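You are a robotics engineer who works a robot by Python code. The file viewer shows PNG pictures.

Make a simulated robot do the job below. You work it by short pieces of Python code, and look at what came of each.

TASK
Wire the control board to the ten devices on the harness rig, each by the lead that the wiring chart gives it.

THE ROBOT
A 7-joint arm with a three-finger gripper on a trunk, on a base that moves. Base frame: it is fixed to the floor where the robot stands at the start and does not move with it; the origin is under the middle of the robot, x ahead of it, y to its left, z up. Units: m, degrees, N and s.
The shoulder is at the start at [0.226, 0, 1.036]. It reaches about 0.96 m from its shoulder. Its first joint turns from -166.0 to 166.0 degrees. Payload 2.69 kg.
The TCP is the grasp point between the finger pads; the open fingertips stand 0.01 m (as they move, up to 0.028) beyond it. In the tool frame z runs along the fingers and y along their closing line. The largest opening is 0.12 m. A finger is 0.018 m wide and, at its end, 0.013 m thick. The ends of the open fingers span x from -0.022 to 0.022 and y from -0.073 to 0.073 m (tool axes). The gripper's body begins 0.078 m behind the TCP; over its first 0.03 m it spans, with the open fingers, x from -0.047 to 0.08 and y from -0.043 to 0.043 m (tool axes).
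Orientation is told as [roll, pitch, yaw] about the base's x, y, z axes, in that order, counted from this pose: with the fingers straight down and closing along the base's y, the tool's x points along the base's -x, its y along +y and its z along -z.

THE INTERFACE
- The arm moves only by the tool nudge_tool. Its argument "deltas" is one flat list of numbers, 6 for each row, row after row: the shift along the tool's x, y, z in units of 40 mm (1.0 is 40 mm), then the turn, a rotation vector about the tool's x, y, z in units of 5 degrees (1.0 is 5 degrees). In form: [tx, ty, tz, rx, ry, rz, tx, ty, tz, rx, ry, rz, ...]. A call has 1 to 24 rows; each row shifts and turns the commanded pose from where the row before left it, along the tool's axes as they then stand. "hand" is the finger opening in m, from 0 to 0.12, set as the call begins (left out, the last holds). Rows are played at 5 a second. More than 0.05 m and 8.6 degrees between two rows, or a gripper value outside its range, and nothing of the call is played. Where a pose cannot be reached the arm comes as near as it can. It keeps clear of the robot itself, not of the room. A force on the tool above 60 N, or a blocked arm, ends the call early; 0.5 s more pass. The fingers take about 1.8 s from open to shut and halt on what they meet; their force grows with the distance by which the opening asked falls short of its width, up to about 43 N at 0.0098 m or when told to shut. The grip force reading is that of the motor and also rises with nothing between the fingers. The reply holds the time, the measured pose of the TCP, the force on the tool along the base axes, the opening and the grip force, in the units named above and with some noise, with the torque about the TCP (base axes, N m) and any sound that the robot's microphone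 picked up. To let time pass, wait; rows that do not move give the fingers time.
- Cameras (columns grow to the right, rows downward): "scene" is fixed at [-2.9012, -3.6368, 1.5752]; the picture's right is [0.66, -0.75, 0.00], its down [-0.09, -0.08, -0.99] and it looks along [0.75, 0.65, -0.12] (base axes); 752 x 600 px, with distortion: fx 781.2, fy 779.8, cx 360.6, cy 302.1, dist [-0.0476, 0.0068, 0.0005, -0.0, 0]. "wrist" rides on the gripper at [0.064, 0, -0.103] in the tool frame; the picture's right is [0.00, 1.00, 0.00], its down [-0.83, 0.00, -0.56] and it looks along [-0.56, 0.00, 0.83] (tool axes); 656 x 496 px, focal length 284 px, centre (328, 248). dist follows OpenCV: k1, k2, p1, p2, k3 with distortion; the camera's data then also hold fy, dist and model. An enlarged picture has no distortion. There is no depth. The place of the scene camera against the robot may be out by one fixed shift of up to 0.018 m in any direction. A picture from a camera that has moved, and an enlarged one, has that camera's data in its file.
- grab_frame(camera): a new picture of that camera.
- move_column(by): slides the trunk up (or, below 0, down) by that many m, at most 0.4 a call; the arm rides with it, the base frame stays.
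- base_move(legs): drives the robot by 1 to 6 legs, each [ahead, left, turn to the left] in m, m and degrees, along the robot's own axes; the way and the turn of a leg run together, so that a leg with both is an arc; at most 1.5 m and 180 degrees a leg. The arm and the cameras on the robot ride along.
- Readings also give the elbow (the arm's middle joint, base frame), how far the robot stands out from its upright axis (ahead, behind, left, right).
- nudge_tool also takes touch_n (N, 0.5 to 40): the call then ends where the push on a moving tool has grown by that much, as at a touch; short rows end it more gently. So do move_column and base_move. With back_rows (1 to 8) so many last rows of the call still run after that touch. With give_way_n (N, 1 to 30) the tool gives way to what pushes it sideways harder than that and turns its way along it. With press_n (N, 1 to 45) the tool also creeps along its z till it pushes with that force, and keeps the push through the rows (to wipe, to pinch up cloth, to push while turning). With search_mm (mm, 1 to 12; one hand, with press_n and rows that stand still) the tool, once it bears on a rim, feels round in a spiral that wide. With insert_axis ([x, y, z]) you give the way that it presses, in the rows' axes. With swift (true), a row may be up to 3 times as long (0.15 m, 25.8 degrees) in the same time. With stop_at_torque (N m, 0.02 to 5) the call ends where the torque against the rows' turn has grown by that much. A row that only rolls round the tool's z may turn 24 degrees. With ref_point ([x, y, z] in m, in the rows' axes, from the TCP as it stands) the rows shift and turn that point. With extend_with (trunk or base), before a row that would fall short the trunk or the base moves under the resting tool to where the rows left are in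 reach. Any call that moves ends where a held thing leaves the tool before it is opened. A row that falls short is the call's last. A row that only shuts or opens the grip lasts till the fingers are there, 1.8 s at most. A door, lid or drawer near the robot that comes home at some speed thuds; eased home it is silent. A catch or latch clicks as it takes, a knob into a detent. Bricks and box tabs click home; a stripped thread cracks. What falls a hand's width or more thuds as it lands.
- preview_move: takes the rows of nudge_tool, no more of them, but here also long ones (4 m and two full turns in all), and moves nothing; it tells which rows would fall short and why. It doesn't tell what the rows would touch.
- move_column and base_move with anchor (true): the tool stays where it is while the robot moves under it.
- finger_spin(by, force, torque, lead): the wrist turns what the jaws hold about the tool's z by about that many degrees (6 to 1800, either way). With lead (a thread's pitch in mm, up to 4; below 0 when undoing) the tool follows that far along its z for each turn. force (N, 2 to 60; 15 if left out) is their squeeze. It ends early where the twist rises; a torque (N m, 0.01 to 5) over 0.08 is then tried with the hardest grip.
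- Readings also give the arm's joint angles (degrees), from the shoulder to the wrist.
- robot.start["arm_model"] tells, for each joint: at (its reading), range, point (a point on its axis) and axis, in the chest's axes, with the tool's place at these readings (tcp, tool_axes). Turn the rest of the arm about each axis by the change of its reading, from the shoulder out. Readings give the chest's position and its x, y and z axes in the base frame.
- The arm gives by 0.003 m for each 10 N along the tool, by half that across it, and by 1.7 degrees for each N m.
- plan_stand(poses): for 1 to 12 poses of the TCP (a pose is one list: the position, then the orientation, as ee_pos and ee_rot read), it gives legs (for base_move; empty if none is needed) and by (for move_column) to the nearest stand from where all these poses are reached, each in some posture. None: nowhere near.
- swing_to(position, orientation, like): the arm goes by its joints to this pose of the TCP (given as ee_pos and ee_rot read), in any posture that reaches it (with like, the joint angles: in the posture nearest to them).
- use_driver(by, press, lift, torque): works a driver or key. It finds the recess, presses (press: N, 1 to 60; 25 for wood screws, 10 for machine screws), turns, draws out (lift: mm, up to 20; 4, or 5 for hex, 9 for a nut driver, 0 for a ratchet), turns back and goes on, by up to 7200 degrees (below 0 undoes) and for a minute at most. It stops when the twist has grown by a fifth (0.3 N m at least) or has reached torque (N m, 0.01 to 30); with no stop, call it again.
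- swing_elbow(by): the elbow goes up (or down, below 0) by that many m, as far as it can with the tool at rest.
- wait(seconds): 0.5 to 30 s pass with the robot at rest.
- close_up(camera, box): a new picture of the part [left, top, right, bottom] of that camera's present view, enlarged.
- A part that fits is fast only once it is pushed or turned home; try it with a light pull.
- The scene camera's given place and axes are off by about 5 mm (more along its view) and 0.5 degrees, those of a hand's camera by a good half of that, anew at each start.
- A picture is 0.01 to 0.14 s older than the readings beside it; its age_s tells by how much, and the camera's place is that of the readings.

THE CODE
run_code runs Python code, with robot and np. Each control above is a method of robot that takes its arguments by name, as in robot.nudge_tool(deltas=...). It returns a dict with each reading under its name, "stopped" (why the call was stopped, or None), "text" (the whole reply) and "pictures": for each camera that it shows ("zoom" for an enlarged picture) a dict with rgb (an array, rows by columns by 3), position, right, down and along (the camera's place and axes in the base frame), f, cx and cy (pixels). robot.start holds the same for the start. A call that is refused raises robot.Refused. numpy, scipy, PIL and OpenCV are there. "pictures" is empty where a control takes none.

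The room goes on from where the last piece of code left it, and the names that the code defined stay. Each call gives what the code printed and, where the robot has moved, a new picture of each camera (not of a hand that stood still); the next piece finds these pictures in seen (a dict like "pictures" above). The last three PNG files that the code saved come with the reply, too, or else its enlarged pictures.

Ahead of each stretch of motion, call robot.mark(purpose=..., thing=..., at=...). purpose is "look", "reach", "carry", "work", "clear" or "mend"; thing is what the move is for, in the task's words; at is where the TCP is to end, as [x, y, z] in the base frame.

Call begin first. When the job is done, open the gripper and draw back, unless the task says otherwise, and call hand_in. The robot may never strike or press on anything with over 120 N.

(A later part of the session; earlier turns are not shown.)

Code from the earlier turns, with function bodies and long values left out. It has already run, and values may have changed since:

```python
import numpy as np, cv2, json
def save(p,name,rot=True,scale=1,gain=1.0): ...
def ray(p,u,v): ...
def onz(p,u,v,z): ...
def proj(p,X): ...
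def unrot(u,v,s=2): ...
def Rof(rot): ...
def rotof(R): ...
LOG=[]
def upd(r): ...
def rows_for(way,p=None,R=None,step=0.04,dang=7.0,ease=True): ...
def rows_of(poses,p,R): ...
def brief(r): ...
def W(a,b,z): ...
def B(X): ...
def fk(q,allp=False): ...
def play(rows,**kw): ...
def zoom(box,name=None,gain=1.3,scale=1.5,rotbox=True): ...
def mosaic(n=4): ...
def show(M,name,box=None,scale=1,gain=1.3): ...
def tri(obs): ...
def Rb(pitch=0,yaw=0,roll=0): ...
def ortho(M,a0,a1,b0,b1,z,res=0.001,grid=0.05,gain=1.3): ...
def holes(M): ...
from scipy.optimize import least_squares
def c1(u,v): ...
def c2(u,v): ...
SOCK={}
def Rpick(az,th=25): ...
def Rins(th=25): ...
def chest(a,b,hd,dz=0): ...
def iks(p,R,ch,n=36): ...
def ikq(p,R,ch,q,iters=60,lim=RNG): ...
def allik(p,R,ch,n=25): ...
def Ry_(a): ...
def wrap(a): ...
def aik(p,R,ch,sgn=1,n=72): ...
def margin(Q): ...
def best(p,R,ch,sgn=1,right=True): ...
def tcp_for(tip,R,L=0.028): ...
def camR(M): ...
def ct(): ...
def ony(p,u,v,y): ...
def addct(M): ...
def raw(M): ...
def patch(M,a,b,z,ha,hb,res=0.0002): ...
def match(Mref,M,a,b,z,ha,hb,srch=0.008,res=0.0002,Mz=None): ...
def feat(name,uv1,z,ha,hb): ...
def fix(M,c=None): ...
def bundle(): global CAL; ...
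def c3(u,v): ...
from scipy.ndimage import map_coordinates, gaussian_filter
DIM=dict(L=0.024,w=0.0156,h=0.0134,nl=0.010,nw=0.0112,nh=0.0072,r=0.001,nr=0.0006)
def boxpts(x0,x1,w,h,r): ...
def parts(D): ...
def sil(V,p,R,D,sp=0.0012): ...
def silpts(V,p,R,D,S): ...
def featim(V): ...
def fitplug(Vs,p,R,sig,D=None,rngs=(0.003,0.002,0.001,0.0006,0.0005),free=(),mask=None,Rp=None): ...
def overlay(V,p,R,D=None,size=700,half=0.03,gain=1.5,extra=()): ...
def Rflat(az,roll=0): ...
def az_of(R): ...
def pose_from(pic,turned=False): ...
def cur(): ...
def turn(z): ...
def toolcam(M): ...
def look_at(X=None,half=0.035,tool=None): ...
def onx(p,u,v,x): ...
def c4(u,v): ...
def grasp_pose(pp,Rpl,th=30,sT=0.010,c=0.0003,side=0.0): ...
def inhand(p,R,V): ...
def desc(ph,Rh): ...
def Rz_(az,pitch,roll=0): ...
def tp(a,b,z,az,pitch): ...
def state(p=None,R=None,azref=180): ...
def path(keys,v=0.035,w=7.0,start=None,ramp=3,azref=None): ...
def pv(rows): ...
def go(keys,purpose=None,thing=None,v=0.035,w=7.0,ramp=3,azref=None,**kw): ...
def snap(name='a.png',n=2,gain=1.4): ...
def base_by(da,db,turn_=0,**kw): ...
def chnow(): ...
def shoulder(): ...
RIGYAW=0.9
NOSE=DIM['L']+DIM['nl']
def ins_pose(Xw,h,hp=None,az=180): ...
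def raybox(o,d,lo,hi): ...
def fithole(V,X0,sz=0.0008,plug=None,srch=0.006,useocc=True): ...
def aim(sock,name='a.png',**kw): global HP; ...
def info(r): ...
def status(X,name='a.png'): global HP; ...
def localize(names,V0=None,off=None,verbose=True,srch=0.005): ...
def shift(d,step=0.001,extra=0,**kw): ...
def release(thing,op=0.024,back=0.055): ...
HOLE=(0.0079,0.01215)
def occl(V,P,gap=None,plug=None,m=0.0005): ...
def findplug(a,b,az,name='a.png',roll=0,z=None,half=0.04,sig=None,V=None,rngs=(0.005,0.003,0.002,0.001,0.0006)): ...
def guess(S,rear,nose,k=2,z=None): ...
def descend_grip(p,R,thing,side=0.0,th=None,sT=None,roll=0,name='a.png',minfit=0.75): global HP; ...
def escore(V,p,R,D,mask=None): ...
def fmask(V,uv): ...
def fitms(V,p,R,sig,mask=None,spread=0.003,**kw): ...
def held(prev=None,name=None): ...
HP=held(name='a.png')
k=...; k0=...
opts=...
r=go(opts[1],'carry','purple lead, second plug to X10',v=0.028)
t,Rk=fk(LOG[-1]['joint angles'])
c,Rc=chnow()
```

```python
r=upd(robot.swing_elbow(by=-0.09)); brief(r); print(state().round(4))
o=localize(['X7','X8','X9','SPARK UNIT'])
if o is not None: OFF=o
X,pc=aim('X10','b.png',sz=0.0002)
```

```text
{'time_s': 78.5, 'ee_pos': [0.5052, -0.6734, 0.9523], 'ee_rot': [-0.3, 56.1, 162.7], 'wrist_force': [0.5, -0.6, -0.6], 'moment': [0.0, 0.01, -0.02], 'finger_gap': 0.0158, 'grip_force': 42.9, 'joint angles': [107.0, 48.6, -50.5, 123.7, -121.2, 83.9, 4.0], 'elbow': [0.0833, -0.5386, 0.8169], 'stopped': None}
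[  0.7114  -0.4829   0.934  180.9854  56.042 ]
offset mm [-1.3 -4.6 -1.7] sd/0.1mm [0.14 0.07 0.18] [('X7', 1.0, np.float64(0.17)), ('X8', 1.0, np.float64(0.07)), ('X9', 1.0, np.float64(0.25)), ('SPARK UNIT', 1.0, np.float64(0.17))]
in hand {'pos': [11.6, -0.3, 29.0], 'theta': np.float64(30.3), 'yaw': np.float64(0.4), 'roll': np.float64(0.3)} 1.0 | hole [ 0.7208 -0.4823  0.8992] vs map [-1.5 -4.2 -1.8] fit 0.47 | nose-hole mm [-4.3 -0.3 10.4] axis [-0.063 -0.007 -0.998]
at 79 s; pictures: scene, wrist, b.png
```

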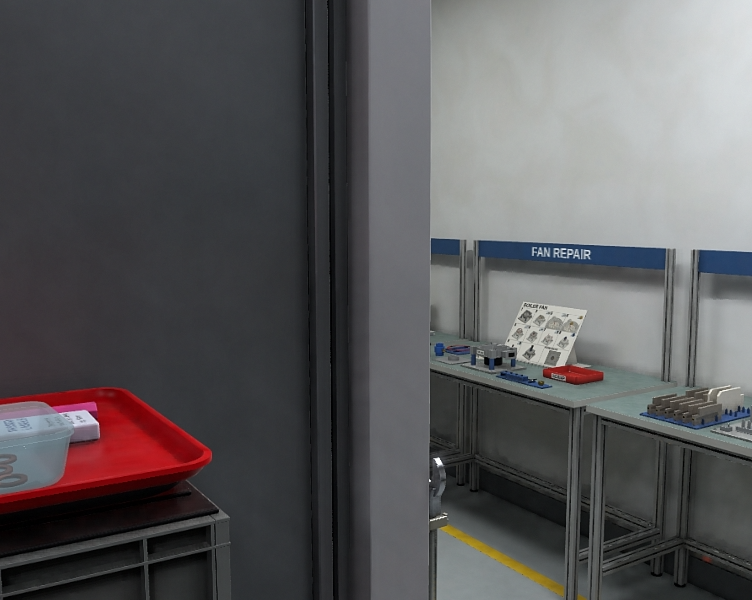

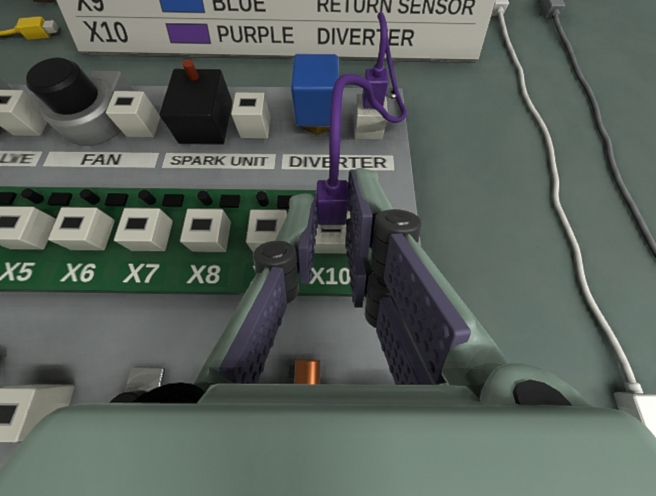

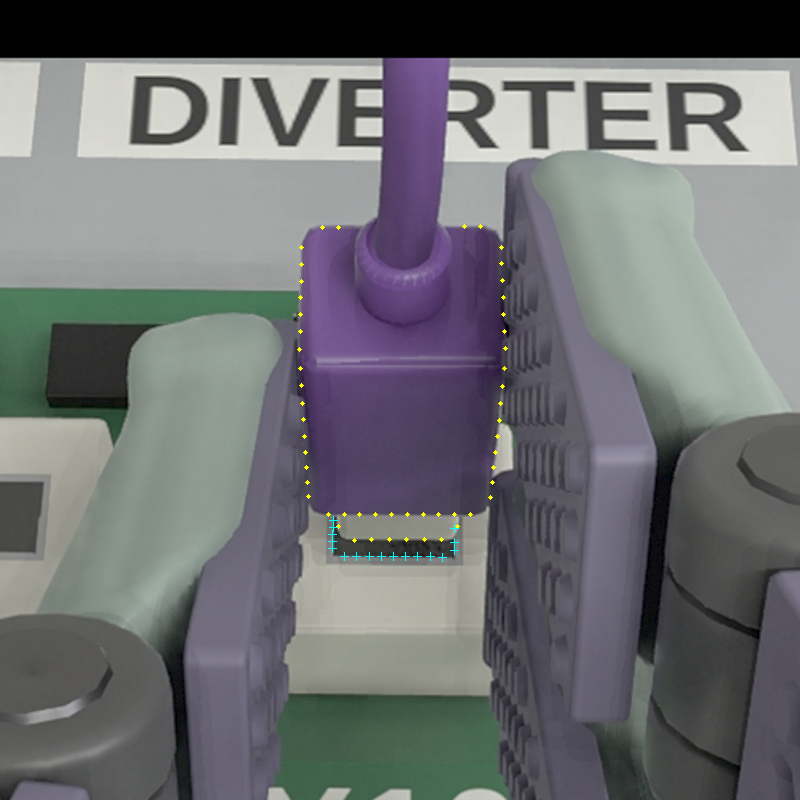

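```python
def to_mouth(sock,X,pc,h=0.0015):
    g1,Rg=ins_pose(X,h+0.003); g2,_=ins_pose(X,h)
    rows=rows_for([(g1,Rg,0.004),(g2,Rg,0.0015)],*pc,dang=1.5)
    r=play(rows,touch_n=4); print(len(rows),info(r)); return r
robot.mark(purpose='work',thing='purple plug into X10',at=ins_pose(X,-0.01)[0].tolist())
to_mouth('X10',X,pc)
o=localize(['X7','X8','X9','SPARK UNIT'])
if o is not None: OFF=o
X,pc=aim('X10','b.png',sz=0.0002,srch=0.002)
```

```text
5 ({'time_s': 79.9, 'wrist_force': [-0.3, 0.2, 0.7], 'moment': [-0.03, 0.03, 0.04], 'finger_gap': 0.0158, 'grip_force': 42.9}, [])
offset mm [-1.6 -4.1 -3.9] sd/0.1mm [0.15 0.07 0.17] [('X7', 0.89, np.float64(0.17)), ('X8', 0.89, np.float64(0.1)), ('X9', 0.94, np.float64(0.3)), ('SPARK UNIT', 0.94, np.float64(0.23))]
in hand {'pos': [11.6, -0.3, 29.1], 'theta': np.float64(30.3), 'yaw': np.float64(0.6), 'roll': np.float64(0.3)} 0.96 | hole [ 0.7197 -0.4818  0.8971] vs map [-2.7 -3.6 -3.9] fit 0.33 | nose-hole mm [-0.7  0.5  1.3] axis [-0.003 -0.01  -1.   ]
at 80 s; pictures: scene, wrist, b.png
```

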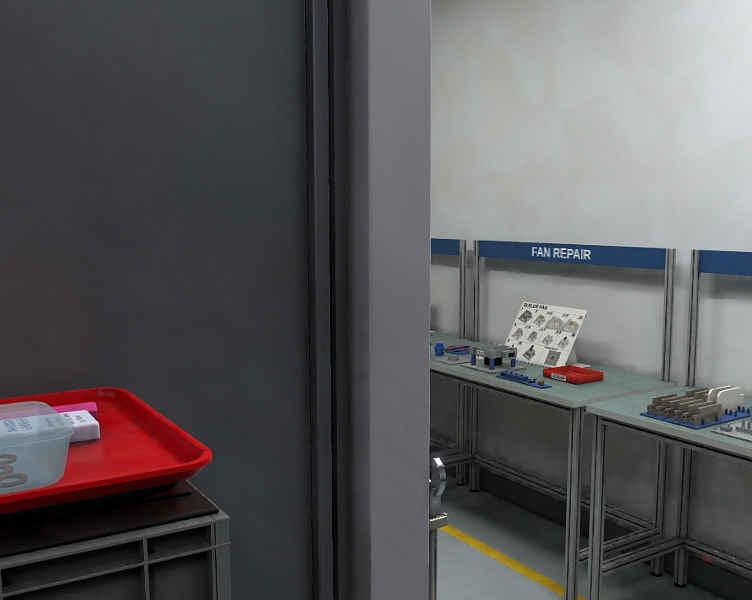

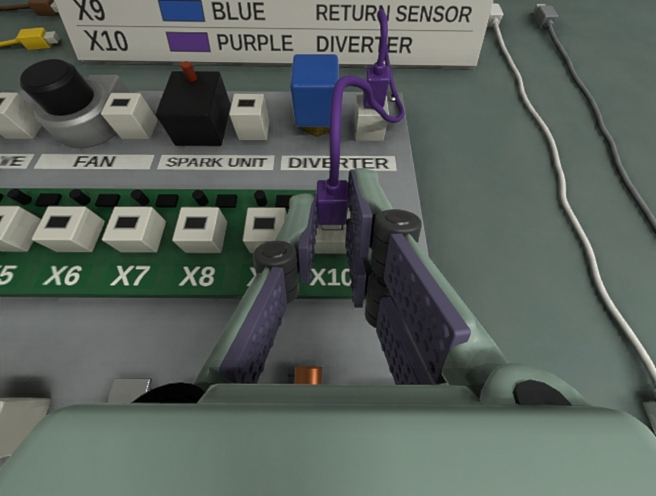

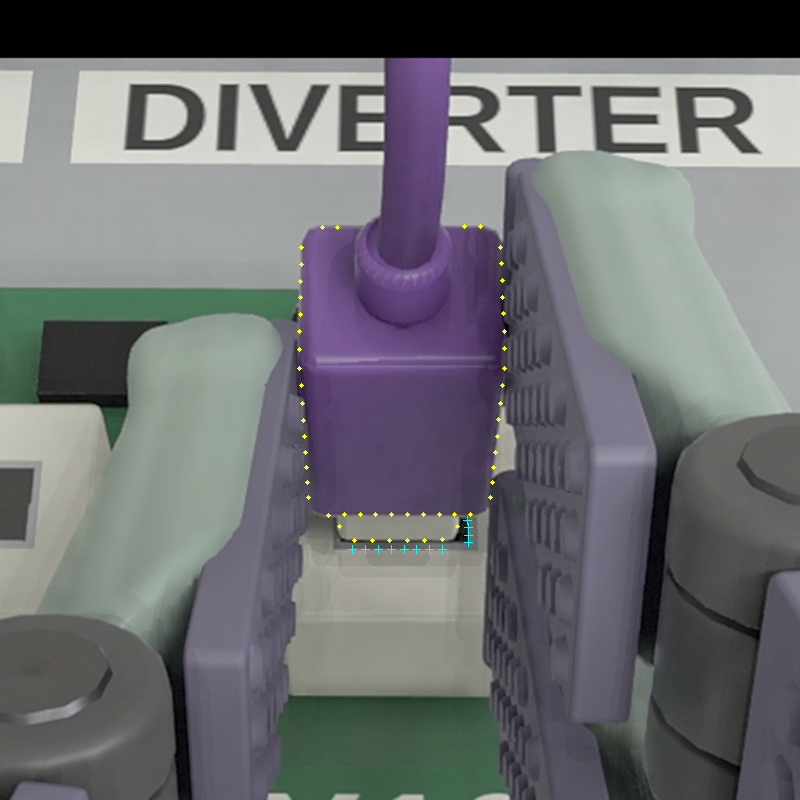

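```python
RIM=(0.0097,0.01365)
def fithole(V,X0,sz=0.0008,plug=None,srch=0.006,useocc=True):
    Rr=Rflat(RIGYAW); ea,eb=Rr[:,0],Rr[:,1]; X=np.array(X0,float)
    g=np.log(cv2.GaussianBlur(np.ascontiguousarray(V['rgb']).astype(np.float32).mean(2),(0,0),1.0)+15)
    pxmm=V['f']/((X-V['position'])@V['along'])/1000
    off=[];nr=[];wt=[]
    for Hh,w_ in ((HOLE,1.0),(RIM,1.0)) if pxmm>4.5 else ((HOLE,1.0),):
      for sg in (1,-1):
        for t in np.linspace(-0.8,0.8,9):
            off.append(ea*sg*Hh[0]/2+eb*t*Hh[1]/2); nr.append(ea*sg)
            off.append(eb*sg*Hh[1]/2+ea*t*Hh[0]/2); nr.append(eb*sg); wt+=[Hh is HOLE]*2
    off=np.array(off); nr=np.array(nr); inner=np.array(wt); dl=0.00025 if pxmm>4.5 else 0.0005
    f=lambda P:(lambda uv:map_coordinates(g,[uv[...,1]-.5,uv[...,0]-.5],order=1))(proj(V,P))
    oc=lambda P: occl(V,P,plug=plug,m=0.0002) if useocc else np.zeros(P.shape[:-1],bool)
    gr=np.arange(-srch,srch+1e-9,0.0002); C=X+(gr[:,None,None]*ea+gr[None,:,None]*eb).reshape(-1,3); P=C[:,None]+off
    sc=(np.clip(f(P+nr*dl)-f(P-nr*dl),-0.3,np.where(inner,0.6,0.25))*~(oc(P+nr*dl)|oc(P-nr*dl))).sum(1); X=C[sc.argmax()]
    for rg in (0.0004,0.0003) if pxmm>4.5 else (0.0008,0.0005):
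        vis=~(oc(X+off+nr*dl)|oc(X+off-nr*dl))
        ts=np.linspace(-rg,rg,31); P=X+off[:,None]+nr[:,None]*ts[None,:,None]
        d=np.exp(f(P+nr[:,None]*0.00015))-np.exp(f(P-nr[:,None]*0.00015)); im=d.argmax(1); ok=(im>0)&(im<30)&(d.max(1)>5)&vis
        if ok.sum()<4: return X,0.0,[]
        q=proj(V,P[np.arange(len(P)),im])[ok]
        def res(x):
            hit=np.array([onz(V,u,v,x[2]) for u,v in q]); r=((hit-x-off[ok])*nr[ok]).sum(1)/0.00015
            return np.r_[np.sign(r)*np.sqrt(np.log1p(r**2)),(x[2]-X0[2])/sz,(x[:2]-X[:2])/0.005]
        o=least_squares(res,X,x_scale=1e-3); X=o.x
    return X,float((np.abs(o.fun[:-3])<1).sum()/len(off)),[X+o_ for o_ in off[ok]]
o=localize(['X7','X8','X9','SPARK UNIT']); OFF=o
X,pc=aim('X10','b.png',sz=0.0002,srch=0.002)
def push_home(X,pc,depth=0.0102,over=0.0075):
    g1,Rg=ins_pose(X,0.0008); g2,_=ins_pose(X,-0.003); g3,_=ins_pose(X+W(0.0008,0,0),-depth-over)
    rows=np.vstack([rows_for([(g1,Rg,0.0012),(g2,Rg,0.0013),(g3,Rg,0.0017)],*pc,dang=1.5),np.zeros((3,6))])
    r=play(rows,touch_n=20); print(len(rows),info(r)); return r
def pull_test(r):
    F=B(np.array(r.get('mean force') or r['wrist_force']))
    r=shift(W(-0.0005,0,(F[2]+3.5)/1800),0.003,extra=3); return r
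r=push_home(X,pc); V=status(X,'c.png')
if 'snap' in r['text']: r=pull_test(r); V=status(X,'d.png')
```

```text
offset mm [-1.6 -4.1 -3.9] sd/0.1mm [0.15 0.07 0.17] [('X7', 1.0, np.float64(0.17)), ('X8', 1.0, np.float64(0.09)), ('X9', 1.0, np.float64(0.3)), ('SPARK UNIT', 1.0, np.float64(0.23))]
in hand {'pos': [11.7, -0.3, 28.9], 'theta': np.float64(30.3), 'yaw': np.float64(0.6), 'roll': np.float64(0.2)} 0.94 | hole [ 0.7196 -0.4819  0.8971] vs map [-2.7 -3.8 -3.9] fit 0.29 | nose-hole mm [-0.7  0.6  1.5] axis [-0.002 -0.011 -1.   ]
17 ({'time_s': 83.0, 'wrist_force': [-1.3, -1.5, 2.7], 'moment': [-0.05, 0.0, -0.01], 'finger_gap': 0.0158, 'grip_force': 42.8, 'stopped': "stopped in row 13: the force on the tool changed by as much as was asked; the commanded pose now lies on the row's line, as far along as the tool got"}, ["stopped in row 13: the force on the tool changed by as much as was asked; the commanded pose now lies on the row's line, as far along as the tool got"])
in hand {'pos': [12.0, -0.3, 28.5], 'theta': np.float64(31.4), 'yaw': np.float64(0.5), 'roll': np.float64(0.4)} 0.94 nose-hole [-0.3 -0.9  1.7] by ee [1.3 2.  1.1]
at 83 s; pictures: scene, wrist, b.png, c.png
```

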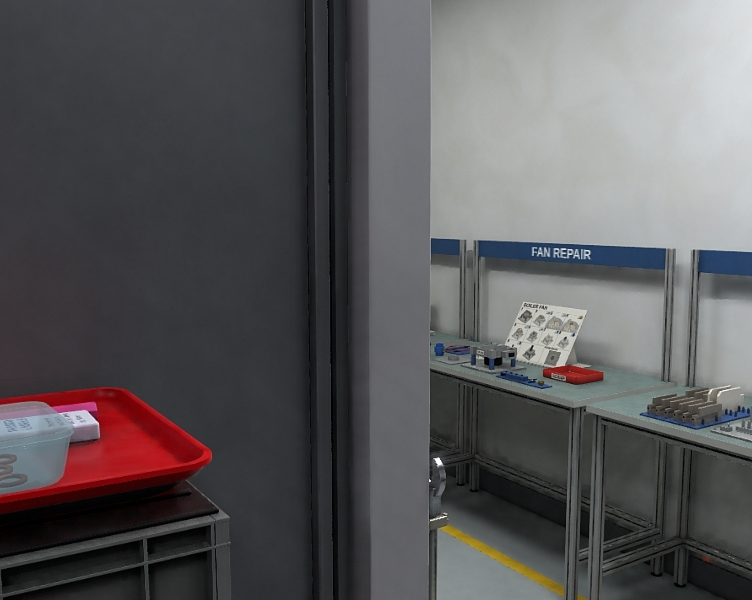

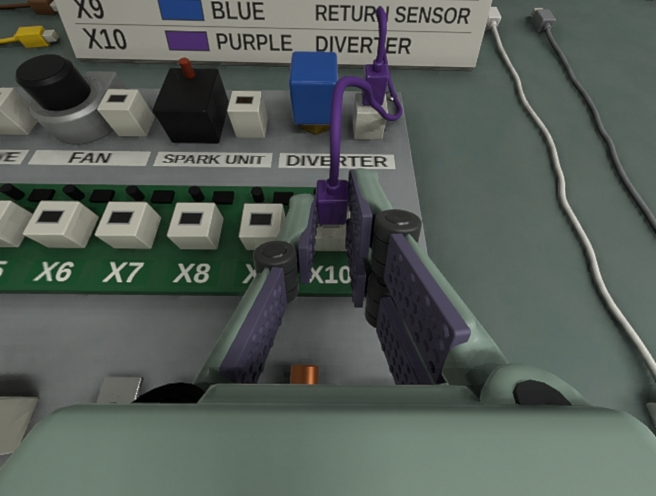

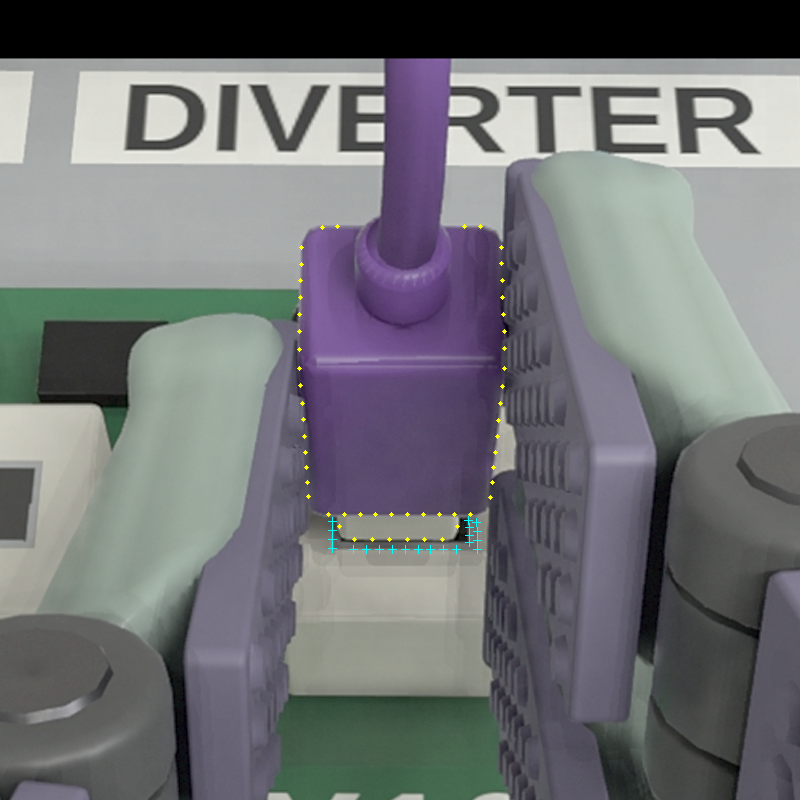

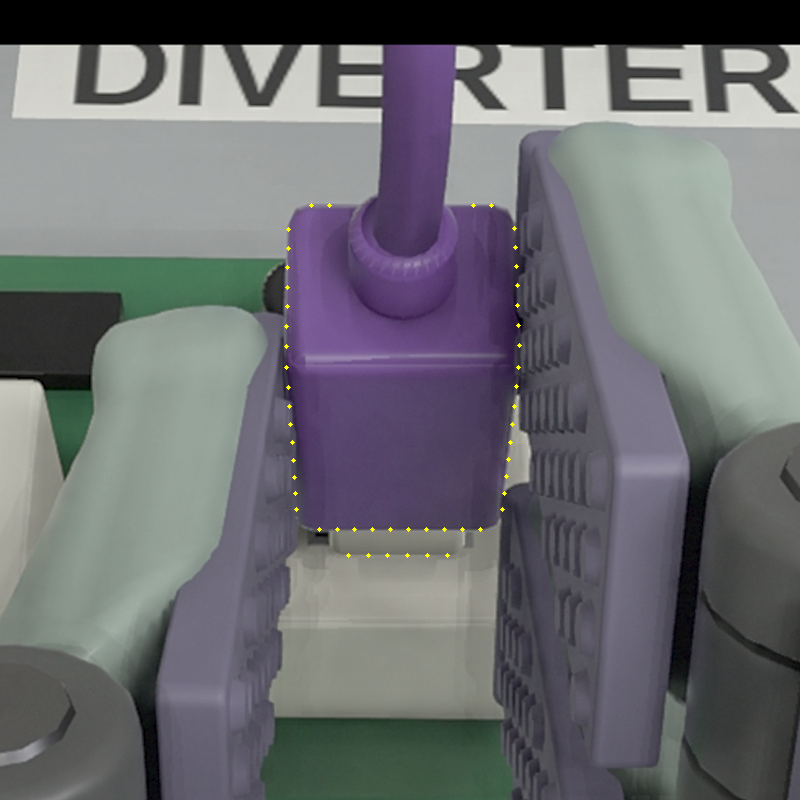

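```python
def fithole(V,X0,sz=0.0008,plug=None,srch=0.006,useocc=True):
    Rr=Rflat(RIGYAW); ea,eb=Rr[:,0],Rr[:,1]; X=np.array(X0,float)
    g=np.log(cv2.GaussianBlur(np.ascontiguousarray(V['rgb']).astype(np.float32).mean(2),(0,0),1.0)+15)
    pxmm=V['f']/((X-V['position'])@V['along'])/1000
    off=[];nr=[];wt=[]
    for Hh in (HOLE,RIM) if pxmm>4.5 else (HOLE,):
      for sg in (1,-1):
        for t in np.linspace(-0.8,0.8,9):
            off.append(ea*sg*Hh[0]/2+eb*t*Hh[1]/2); nr.append(ea*sg)
            off.append(eb*sg*Hh[1]/2+ea*t*Hh[0]/2); nr.append(eb*sg); wt+=[Hh is HOLE]*2
    off=np.array(off); nr=np.array(nr); inner=np.array(wt); dl=0.00025 if pxmm>4.5 else 0.0005
    f=lambda P:(lambda uv:map_coordinates(g,[uv[...,1]-.5,uv[...,0]-.5],order=1))(proj(V,P))
    oc=lambda P: occl(V,P,plug=plug,m=0.0002) if useocc else np.zeros(P.shape[:-1],bool)
    gr=np.arange(-srch,srch+1e-9,0.0002); C=X+(gr[:,None,None]*ea+gr[None,:,None]*eb).reshape(-1,3); P=C[:,None]+off
    d=f(P+nr*dl)-f(P-nr*dl)
    e=np.where(inner,np.clip(d,-0.3,0.6)-(0.3 if pxmm>4.5 else 0),np.clip(d,-0.3,0.2)*2-0.1)
    if pxmm>4.5: e=e-np.where(inner,0,np.clip(f(P+nr*0.0012)-f(P+nr*0.0004),0,0.3)*2)   # plain white outside the rim
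    sc=(e*~(oc(P+nr*dl)|oc(P-nr*dl))).sum(1); X=C[sc.argmax()]
    for rg in (0.0004,0.0003) if pxmm>4.5 else (0.0008,0.0005):
        vis=~(oc(X+off+nr*dl)|oc(X+off-nr*dl))
        ts=np.linspace(-rg,rg,31); P=X+off[:,None]+nr[:,None]*ts[None,:,None]
        d=np.exp(f(P+nr[:,None]*0.00015))-np.exp(f(P-nr[:,None]*0.00015)); im=d.argmax(1); ok=(im>0)&(im<30)&(d.max(1)>5)&vis
        if ok.sum()<4: return X,0.0,[]
        q=proj(V,P[np.arange(len(P)),im])[ok]
        def res(x):
            hit=np.array([onz(V,u,v,x[2]) for u,v in q]); r=((hit-x-off[ok])*nr[ok]).sum(1)/0.00015
            return np.r_[np.sign(r)*np.sqrt(np.log1p(r**2)),(x[2]-X0[2])/sz,(x[:2]-X[:2])/0.005]
        o=least_squares(res,X,x_scale=1e-3); X=o.x
    return X,float((np.abs(o.fun[:-3])<1).sum()/len(off)),[X+o_ for o_ in off[ok]]
o=localize(['X7','X8','X9','SPARK UNIT']); OFF=o
X,pc=aim('X10','b.png',sz=0.0002,srch=0.0006)
print('by neighbours', (1000*(B(pc[0]+pc[1]@(HP[0]+HP[1][:,0]*NOSE))-SOCK['X10']-OFF)).round(1))
```

```text
offset mm [-0.5 -3.8 -1.5] sd/0.1mm [0.22 0.11 0.28] [('X7', 0.88, np.float64(0.17)), ('X8', 0.89, np.float64(0.03)), ('X9', 0.82, np.float64(0.15))]
in hand {'pos': [11.8, -0.4, 28.8], 'theta': np.float64(31.4), 'yaw': np.float64(1.2), 'roll': np.float64(0.2)} 0.92 | hole [ 0.7213 -0.4823  0.8995] vs map [-1.  -4.2 -1.5] fit 0.0 | nose-hole mm [-1.7 -0.7 -1. ] axis [ 0.034 -0.026 -0.999]
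by neighbours [-2.3 -1.1 -1. ]
at 83 s; pictures: b.png
```

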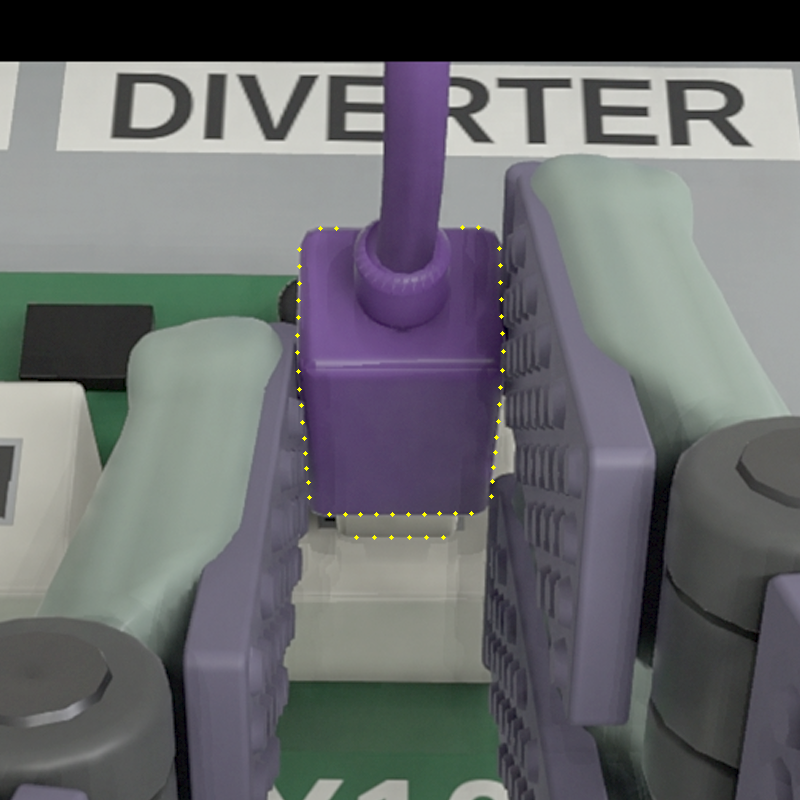

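```python
for k_ in ('L','w','h','nl','nw','nh'): DIM[k_]*=0.99
NOSE=DIM['L']+DIM['nl']; HP=held()
pc=cur(); Xn=W(*(SOCK['X10']+OFF+[-0.0002,0.0002,0]))
g0=pc[0]+[0,0,0.0035]; g1,Rg=ins_pose(Xn,0.003)
robot.mark(purpose='mend',thing='purple plug into X10',at=g1.tolist())
r=play(rows_for([(g0,pc[1],0.002),(g1,Rg,0.0015)],*pc,dang=1)); print(info(r))
def check(sock,nb,name='b.png',srch=0.001):
    global OFF
    o=localize(nb) if nb else None
    if o is not None: OFF=o
    X,pc=aim(sock,name,sz=0.0002,srch=srch)
    print('by neighbours', (1000*(B(pc[0]+pc[1]@(HP[0]+HP[1][:,0]*NOSE))-SOCK[sock]-OFF)).round(1)); return X,pc
X,pc=check('X10',['X7','X8','X9','SPARK UNIT'])
```

```text
in hand {'pos': [12.3, -0.3, 27.6], 'theta': np.float64(31.2), 'yaw': np.float64(0.6), 'roll': np.float64(0.4)} 0.96 0.87
({'time_s': 84.4, 'wrist_force': [-0.2, -0.3, 0.0], 'moment': [0.0, 0.01, -0.02], 'finger_gap': 0.0158, 'grip_force': 42.2}, [])
offset mm [-1.8 -3.7 -2. ] sd/0.1mm [0.14 0.07 0.17] [('X7', 1.0, np.float64(0.17)), ('X8', 1.0, np.float64(0.08)), ('X9', 1.0, np.float64(0.28)), ('SPARK UNIT', 1.0, np.float64(0.23))]
in hand {'pos': [12.1, -0.4, 28.3], 'theta': np.float64(30.9), 'yaw': np.float64(0.9), 'roll': np.float64(0.5)} 0.96 | hole [ 0.7202 -0.4815  0.899 ] vs map [-2.2 -3.4 -2. ] fit 0.58 | nose-hole mm [1.7 0.6 2. ] axis [-0.02  -0.014 -1.   ]
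by neighbours [1.4 0.9 2.1]
at 84 s; pictures: scene, wrist, b.png
```

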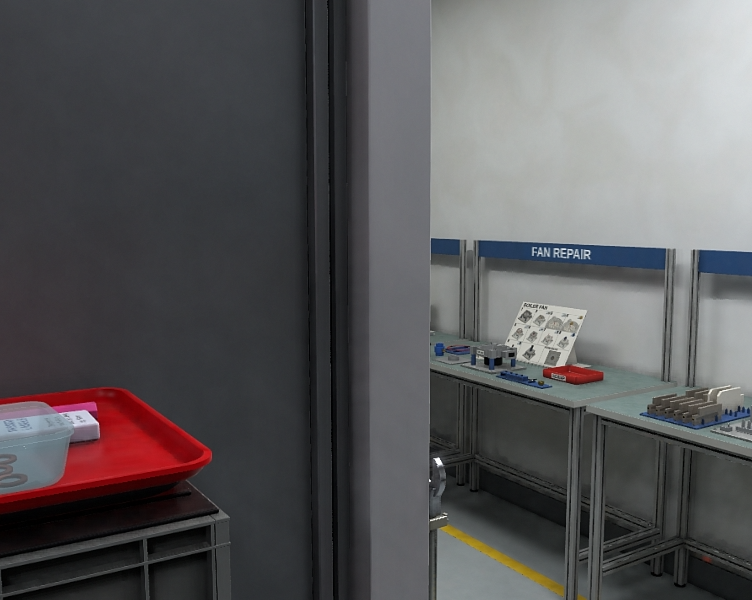

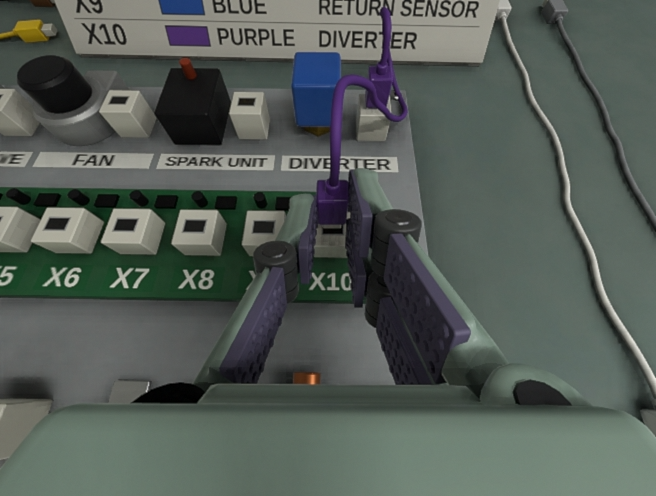

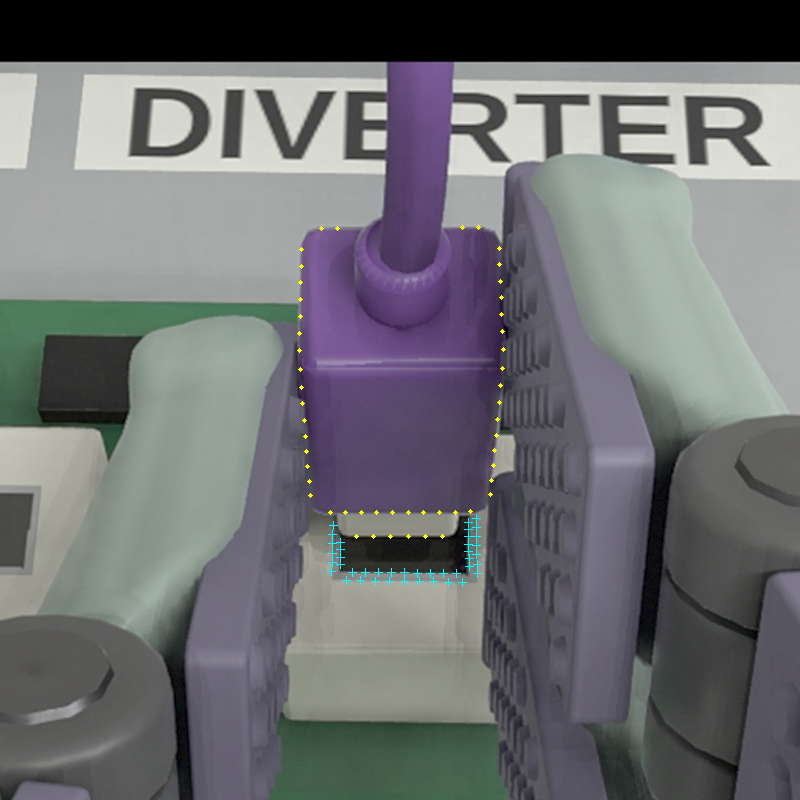

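```python
def enter(X,pc):
    h=(pc[0]+pc[1]@(HP[0]+HP[1][:,0]*NOSE)-X)[2]
    g1,Rg=ins_pose(X,min(max(h-0.0005,0.0012),0.003)); g2,_=ins_pose(X,-0.0035)
    rows=np.vstack([rows_for([(g1,Rg,0.001 if h<0.005 else 0.003),(g2,Rg,0.0012)],*pc,dang=1),np.zeros((2,6))])
    r=play(rows,touch_n=6); print(len(rows),info(r)); return r
robot.mark(purpose='work',thing='purple plug into X10',at=ins_pose(X,-0.01)[0].tolist())
r=enter(X,pc); V=status(X,'c.png')
```

```text
10 ({'time_s': 86.5, 'wrist_force': [0.2, 0.1, 1.9], 'mean force': [0.63, -0.54, 2.37], 'moment': [-0.01, -0.09, 0.0], 'finger_gap': 0.0158, 'grip_force': 42.7}, [])
in hand {'pos': [12.6, -0.3, 26.7], 'theta': np.float64(33.5), 'yaw': np.float64(0.3), 'roll': np.float64(0.4)} 0.96 nose-hole [ 0.4  1.9 -1.7] by ee [ 1.8  1.7 -0.8]
at 87 s; pictures: scene, wrist, c.png
```

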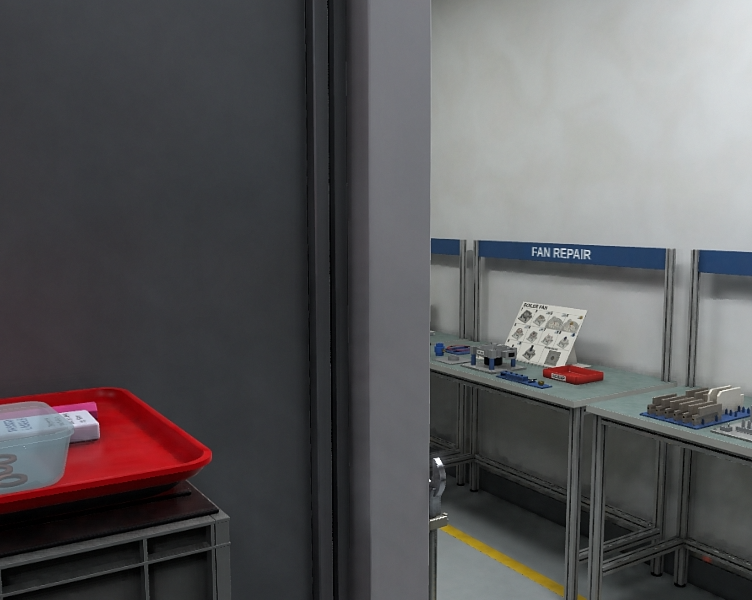

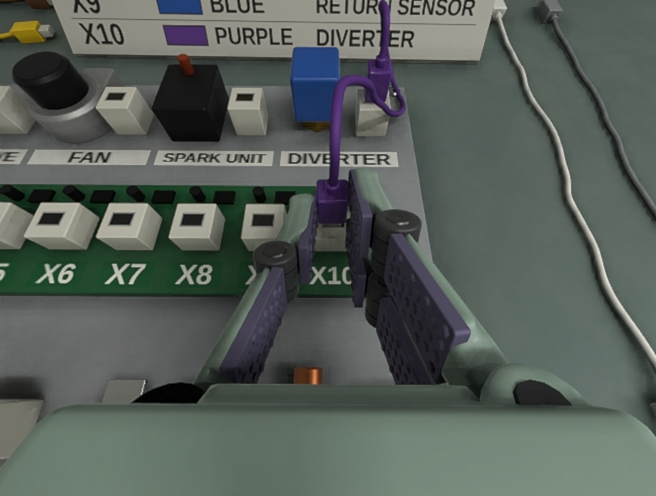

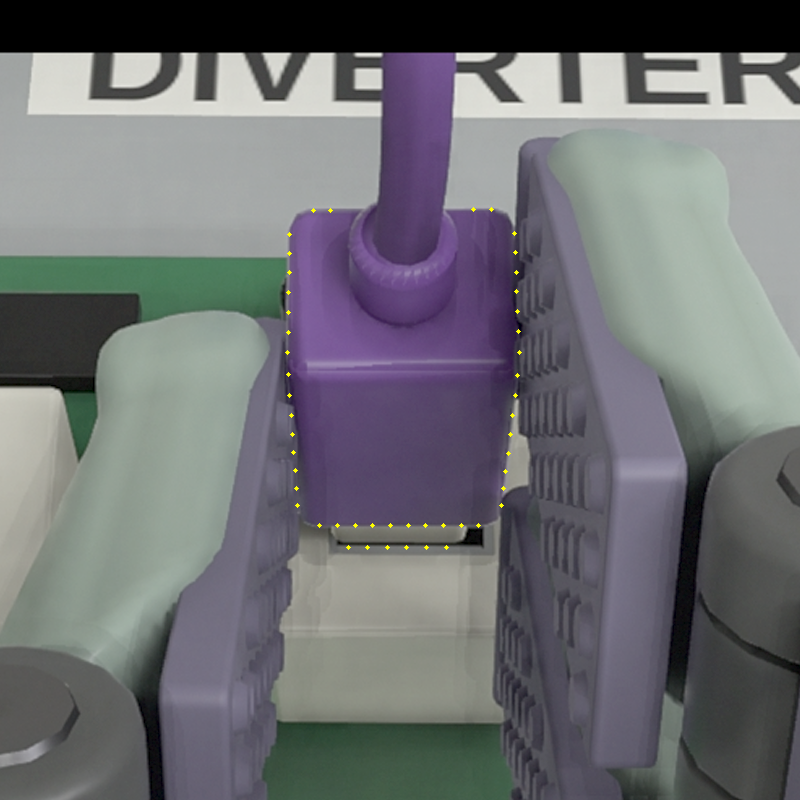

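```python
def press_in(n=16,s_mm=2.5):
    p,R=cur(); ax=R.T@np.array([0,0,-1.])
    r=upd(robot.nudge_tool(deltas=[0.0]*18,press_n=n,search_mm=s_mm,insert_axis=ax.tolist())); print(info(r),'moved',(1000*B(cur()[0]-p)).round(1)); return r
r=press_in(); V=status(X,'c.png')
```

```text
({'time_s': 89.7, 'wrist_force': [-1.7, 1.3, 2.4], 'mean force': [-0.67, -0.4, 7.98], 'moment': [0.05, 0.0, 0.03], 'finger_gap': 0.0158, 'grip_force': 43.1, 'stopped': 'stopped in row 3: it sank and bears again, or is held from two sides; the commanded pose is now the measured one'}, ['the tool went since the first touch: [-0.0013, 0.0002, -0.0089]', 'heard: snap', 'stopped in row 3: it sank and bears again, or is held from two sides; the commanded pose is now the measured one']) moved [-0.4 -0.6 -9.5]
in hand {'pos': [12.4, -0.5, 27.9], 'theta': np.float64(32.1), 'yaw': np.float64(1.0), 'roll': np.float64(0.6)} 0.9 nose-hole [  2.1   0.6 -10.3] by ee [ 3.2  1.5 -9.2]
at 90 s; pictures: scene, wrist, c.png
```

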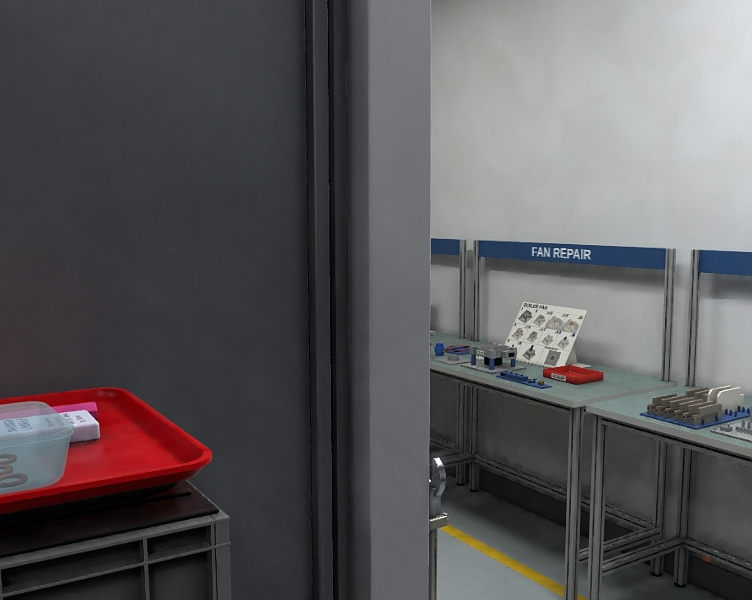

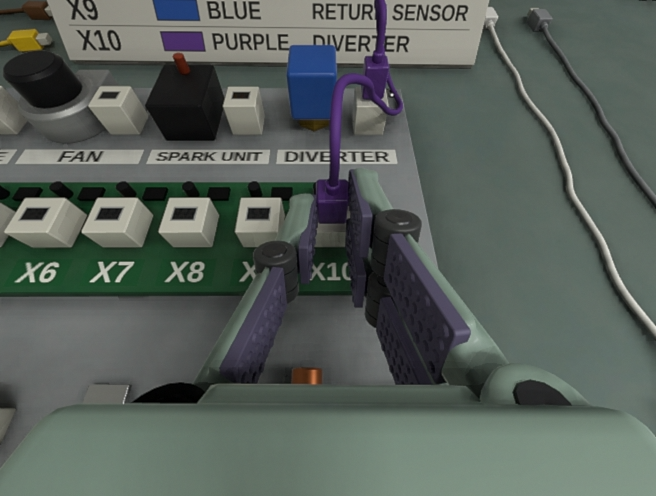

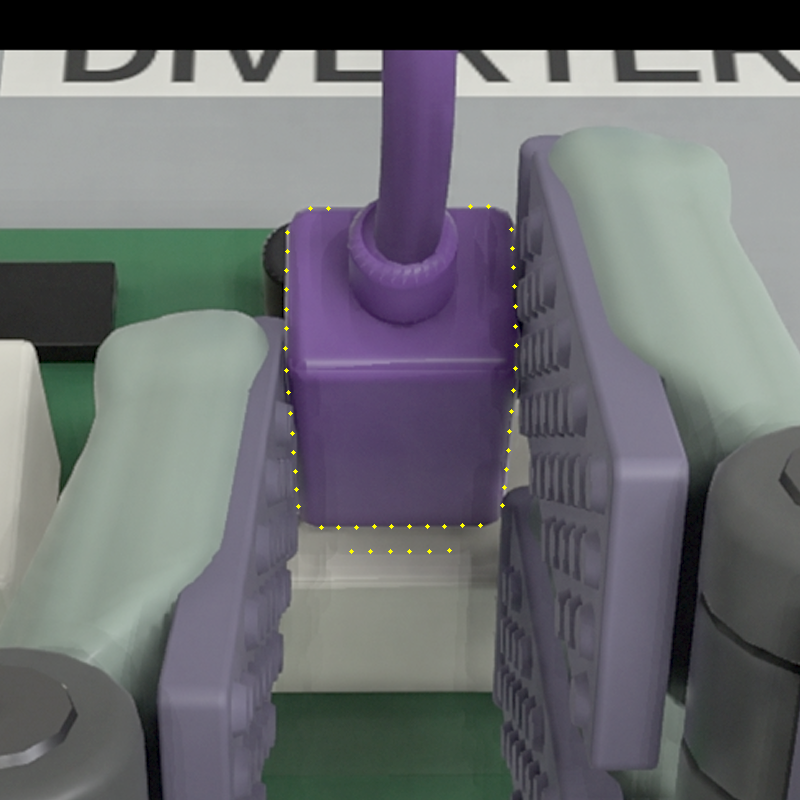

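```python
DONE=['DIVERTER']
def pull_test(sock,d=0.0035):
    p,R=cur(); r=play(np.vstack([rows_for([(p+[0,0,d],R,d/2)],p,R),np.zeros((3,6))])); F=r.get('mean force')
    print('pull: force',F,'gap',r['finger_gap'],[l for l in r['text'].split('\n') if 'heard' in l])
    return F[2]
Fz=pull_test('X10')
if Fz<-1.5:
    DONE.append('X10')
    p,R=release('purple plug in X10'); k=state(p-R[:,2]*0.05+[0,0,0.004],R)
    r=go([k,(0.70,-0.45,1.03,190,45),(0.78,-0.42,1.08,215,20)],'clear','purple lead',v=0.03)
    if r:
        S12=snap('a.png')
        robot.mark(purpose='reach',thing='yellow lead, right plug',at=(cur()[0]+W(0.083,0.271,0)).tolist())
        base_by(0.083,0.271); S13=snap('b.png',n=4)
```

```text
pull: force [-1.62, -0.41, -10.08] gap 0.0158 []
13 rows; t 96.5 tip [  0.7777  -0.4221   1.0754 215.1048  20.3074] F [-0.3, 0.5, 0.5] gap 0.0239 0.0 q [82.0, 102.6, -60.8, 71.1, -78.6, 102.5, -20.3]  []
base [0.0821, -0.0261, -0.4] t 99.1 shoulder [0.301 0.071 1.038] tip [  0.8628  -0.1548   1.0754 214.8441  20.395 ]
at 99 s; pictures: scene, wrist, a.png, b.png
```

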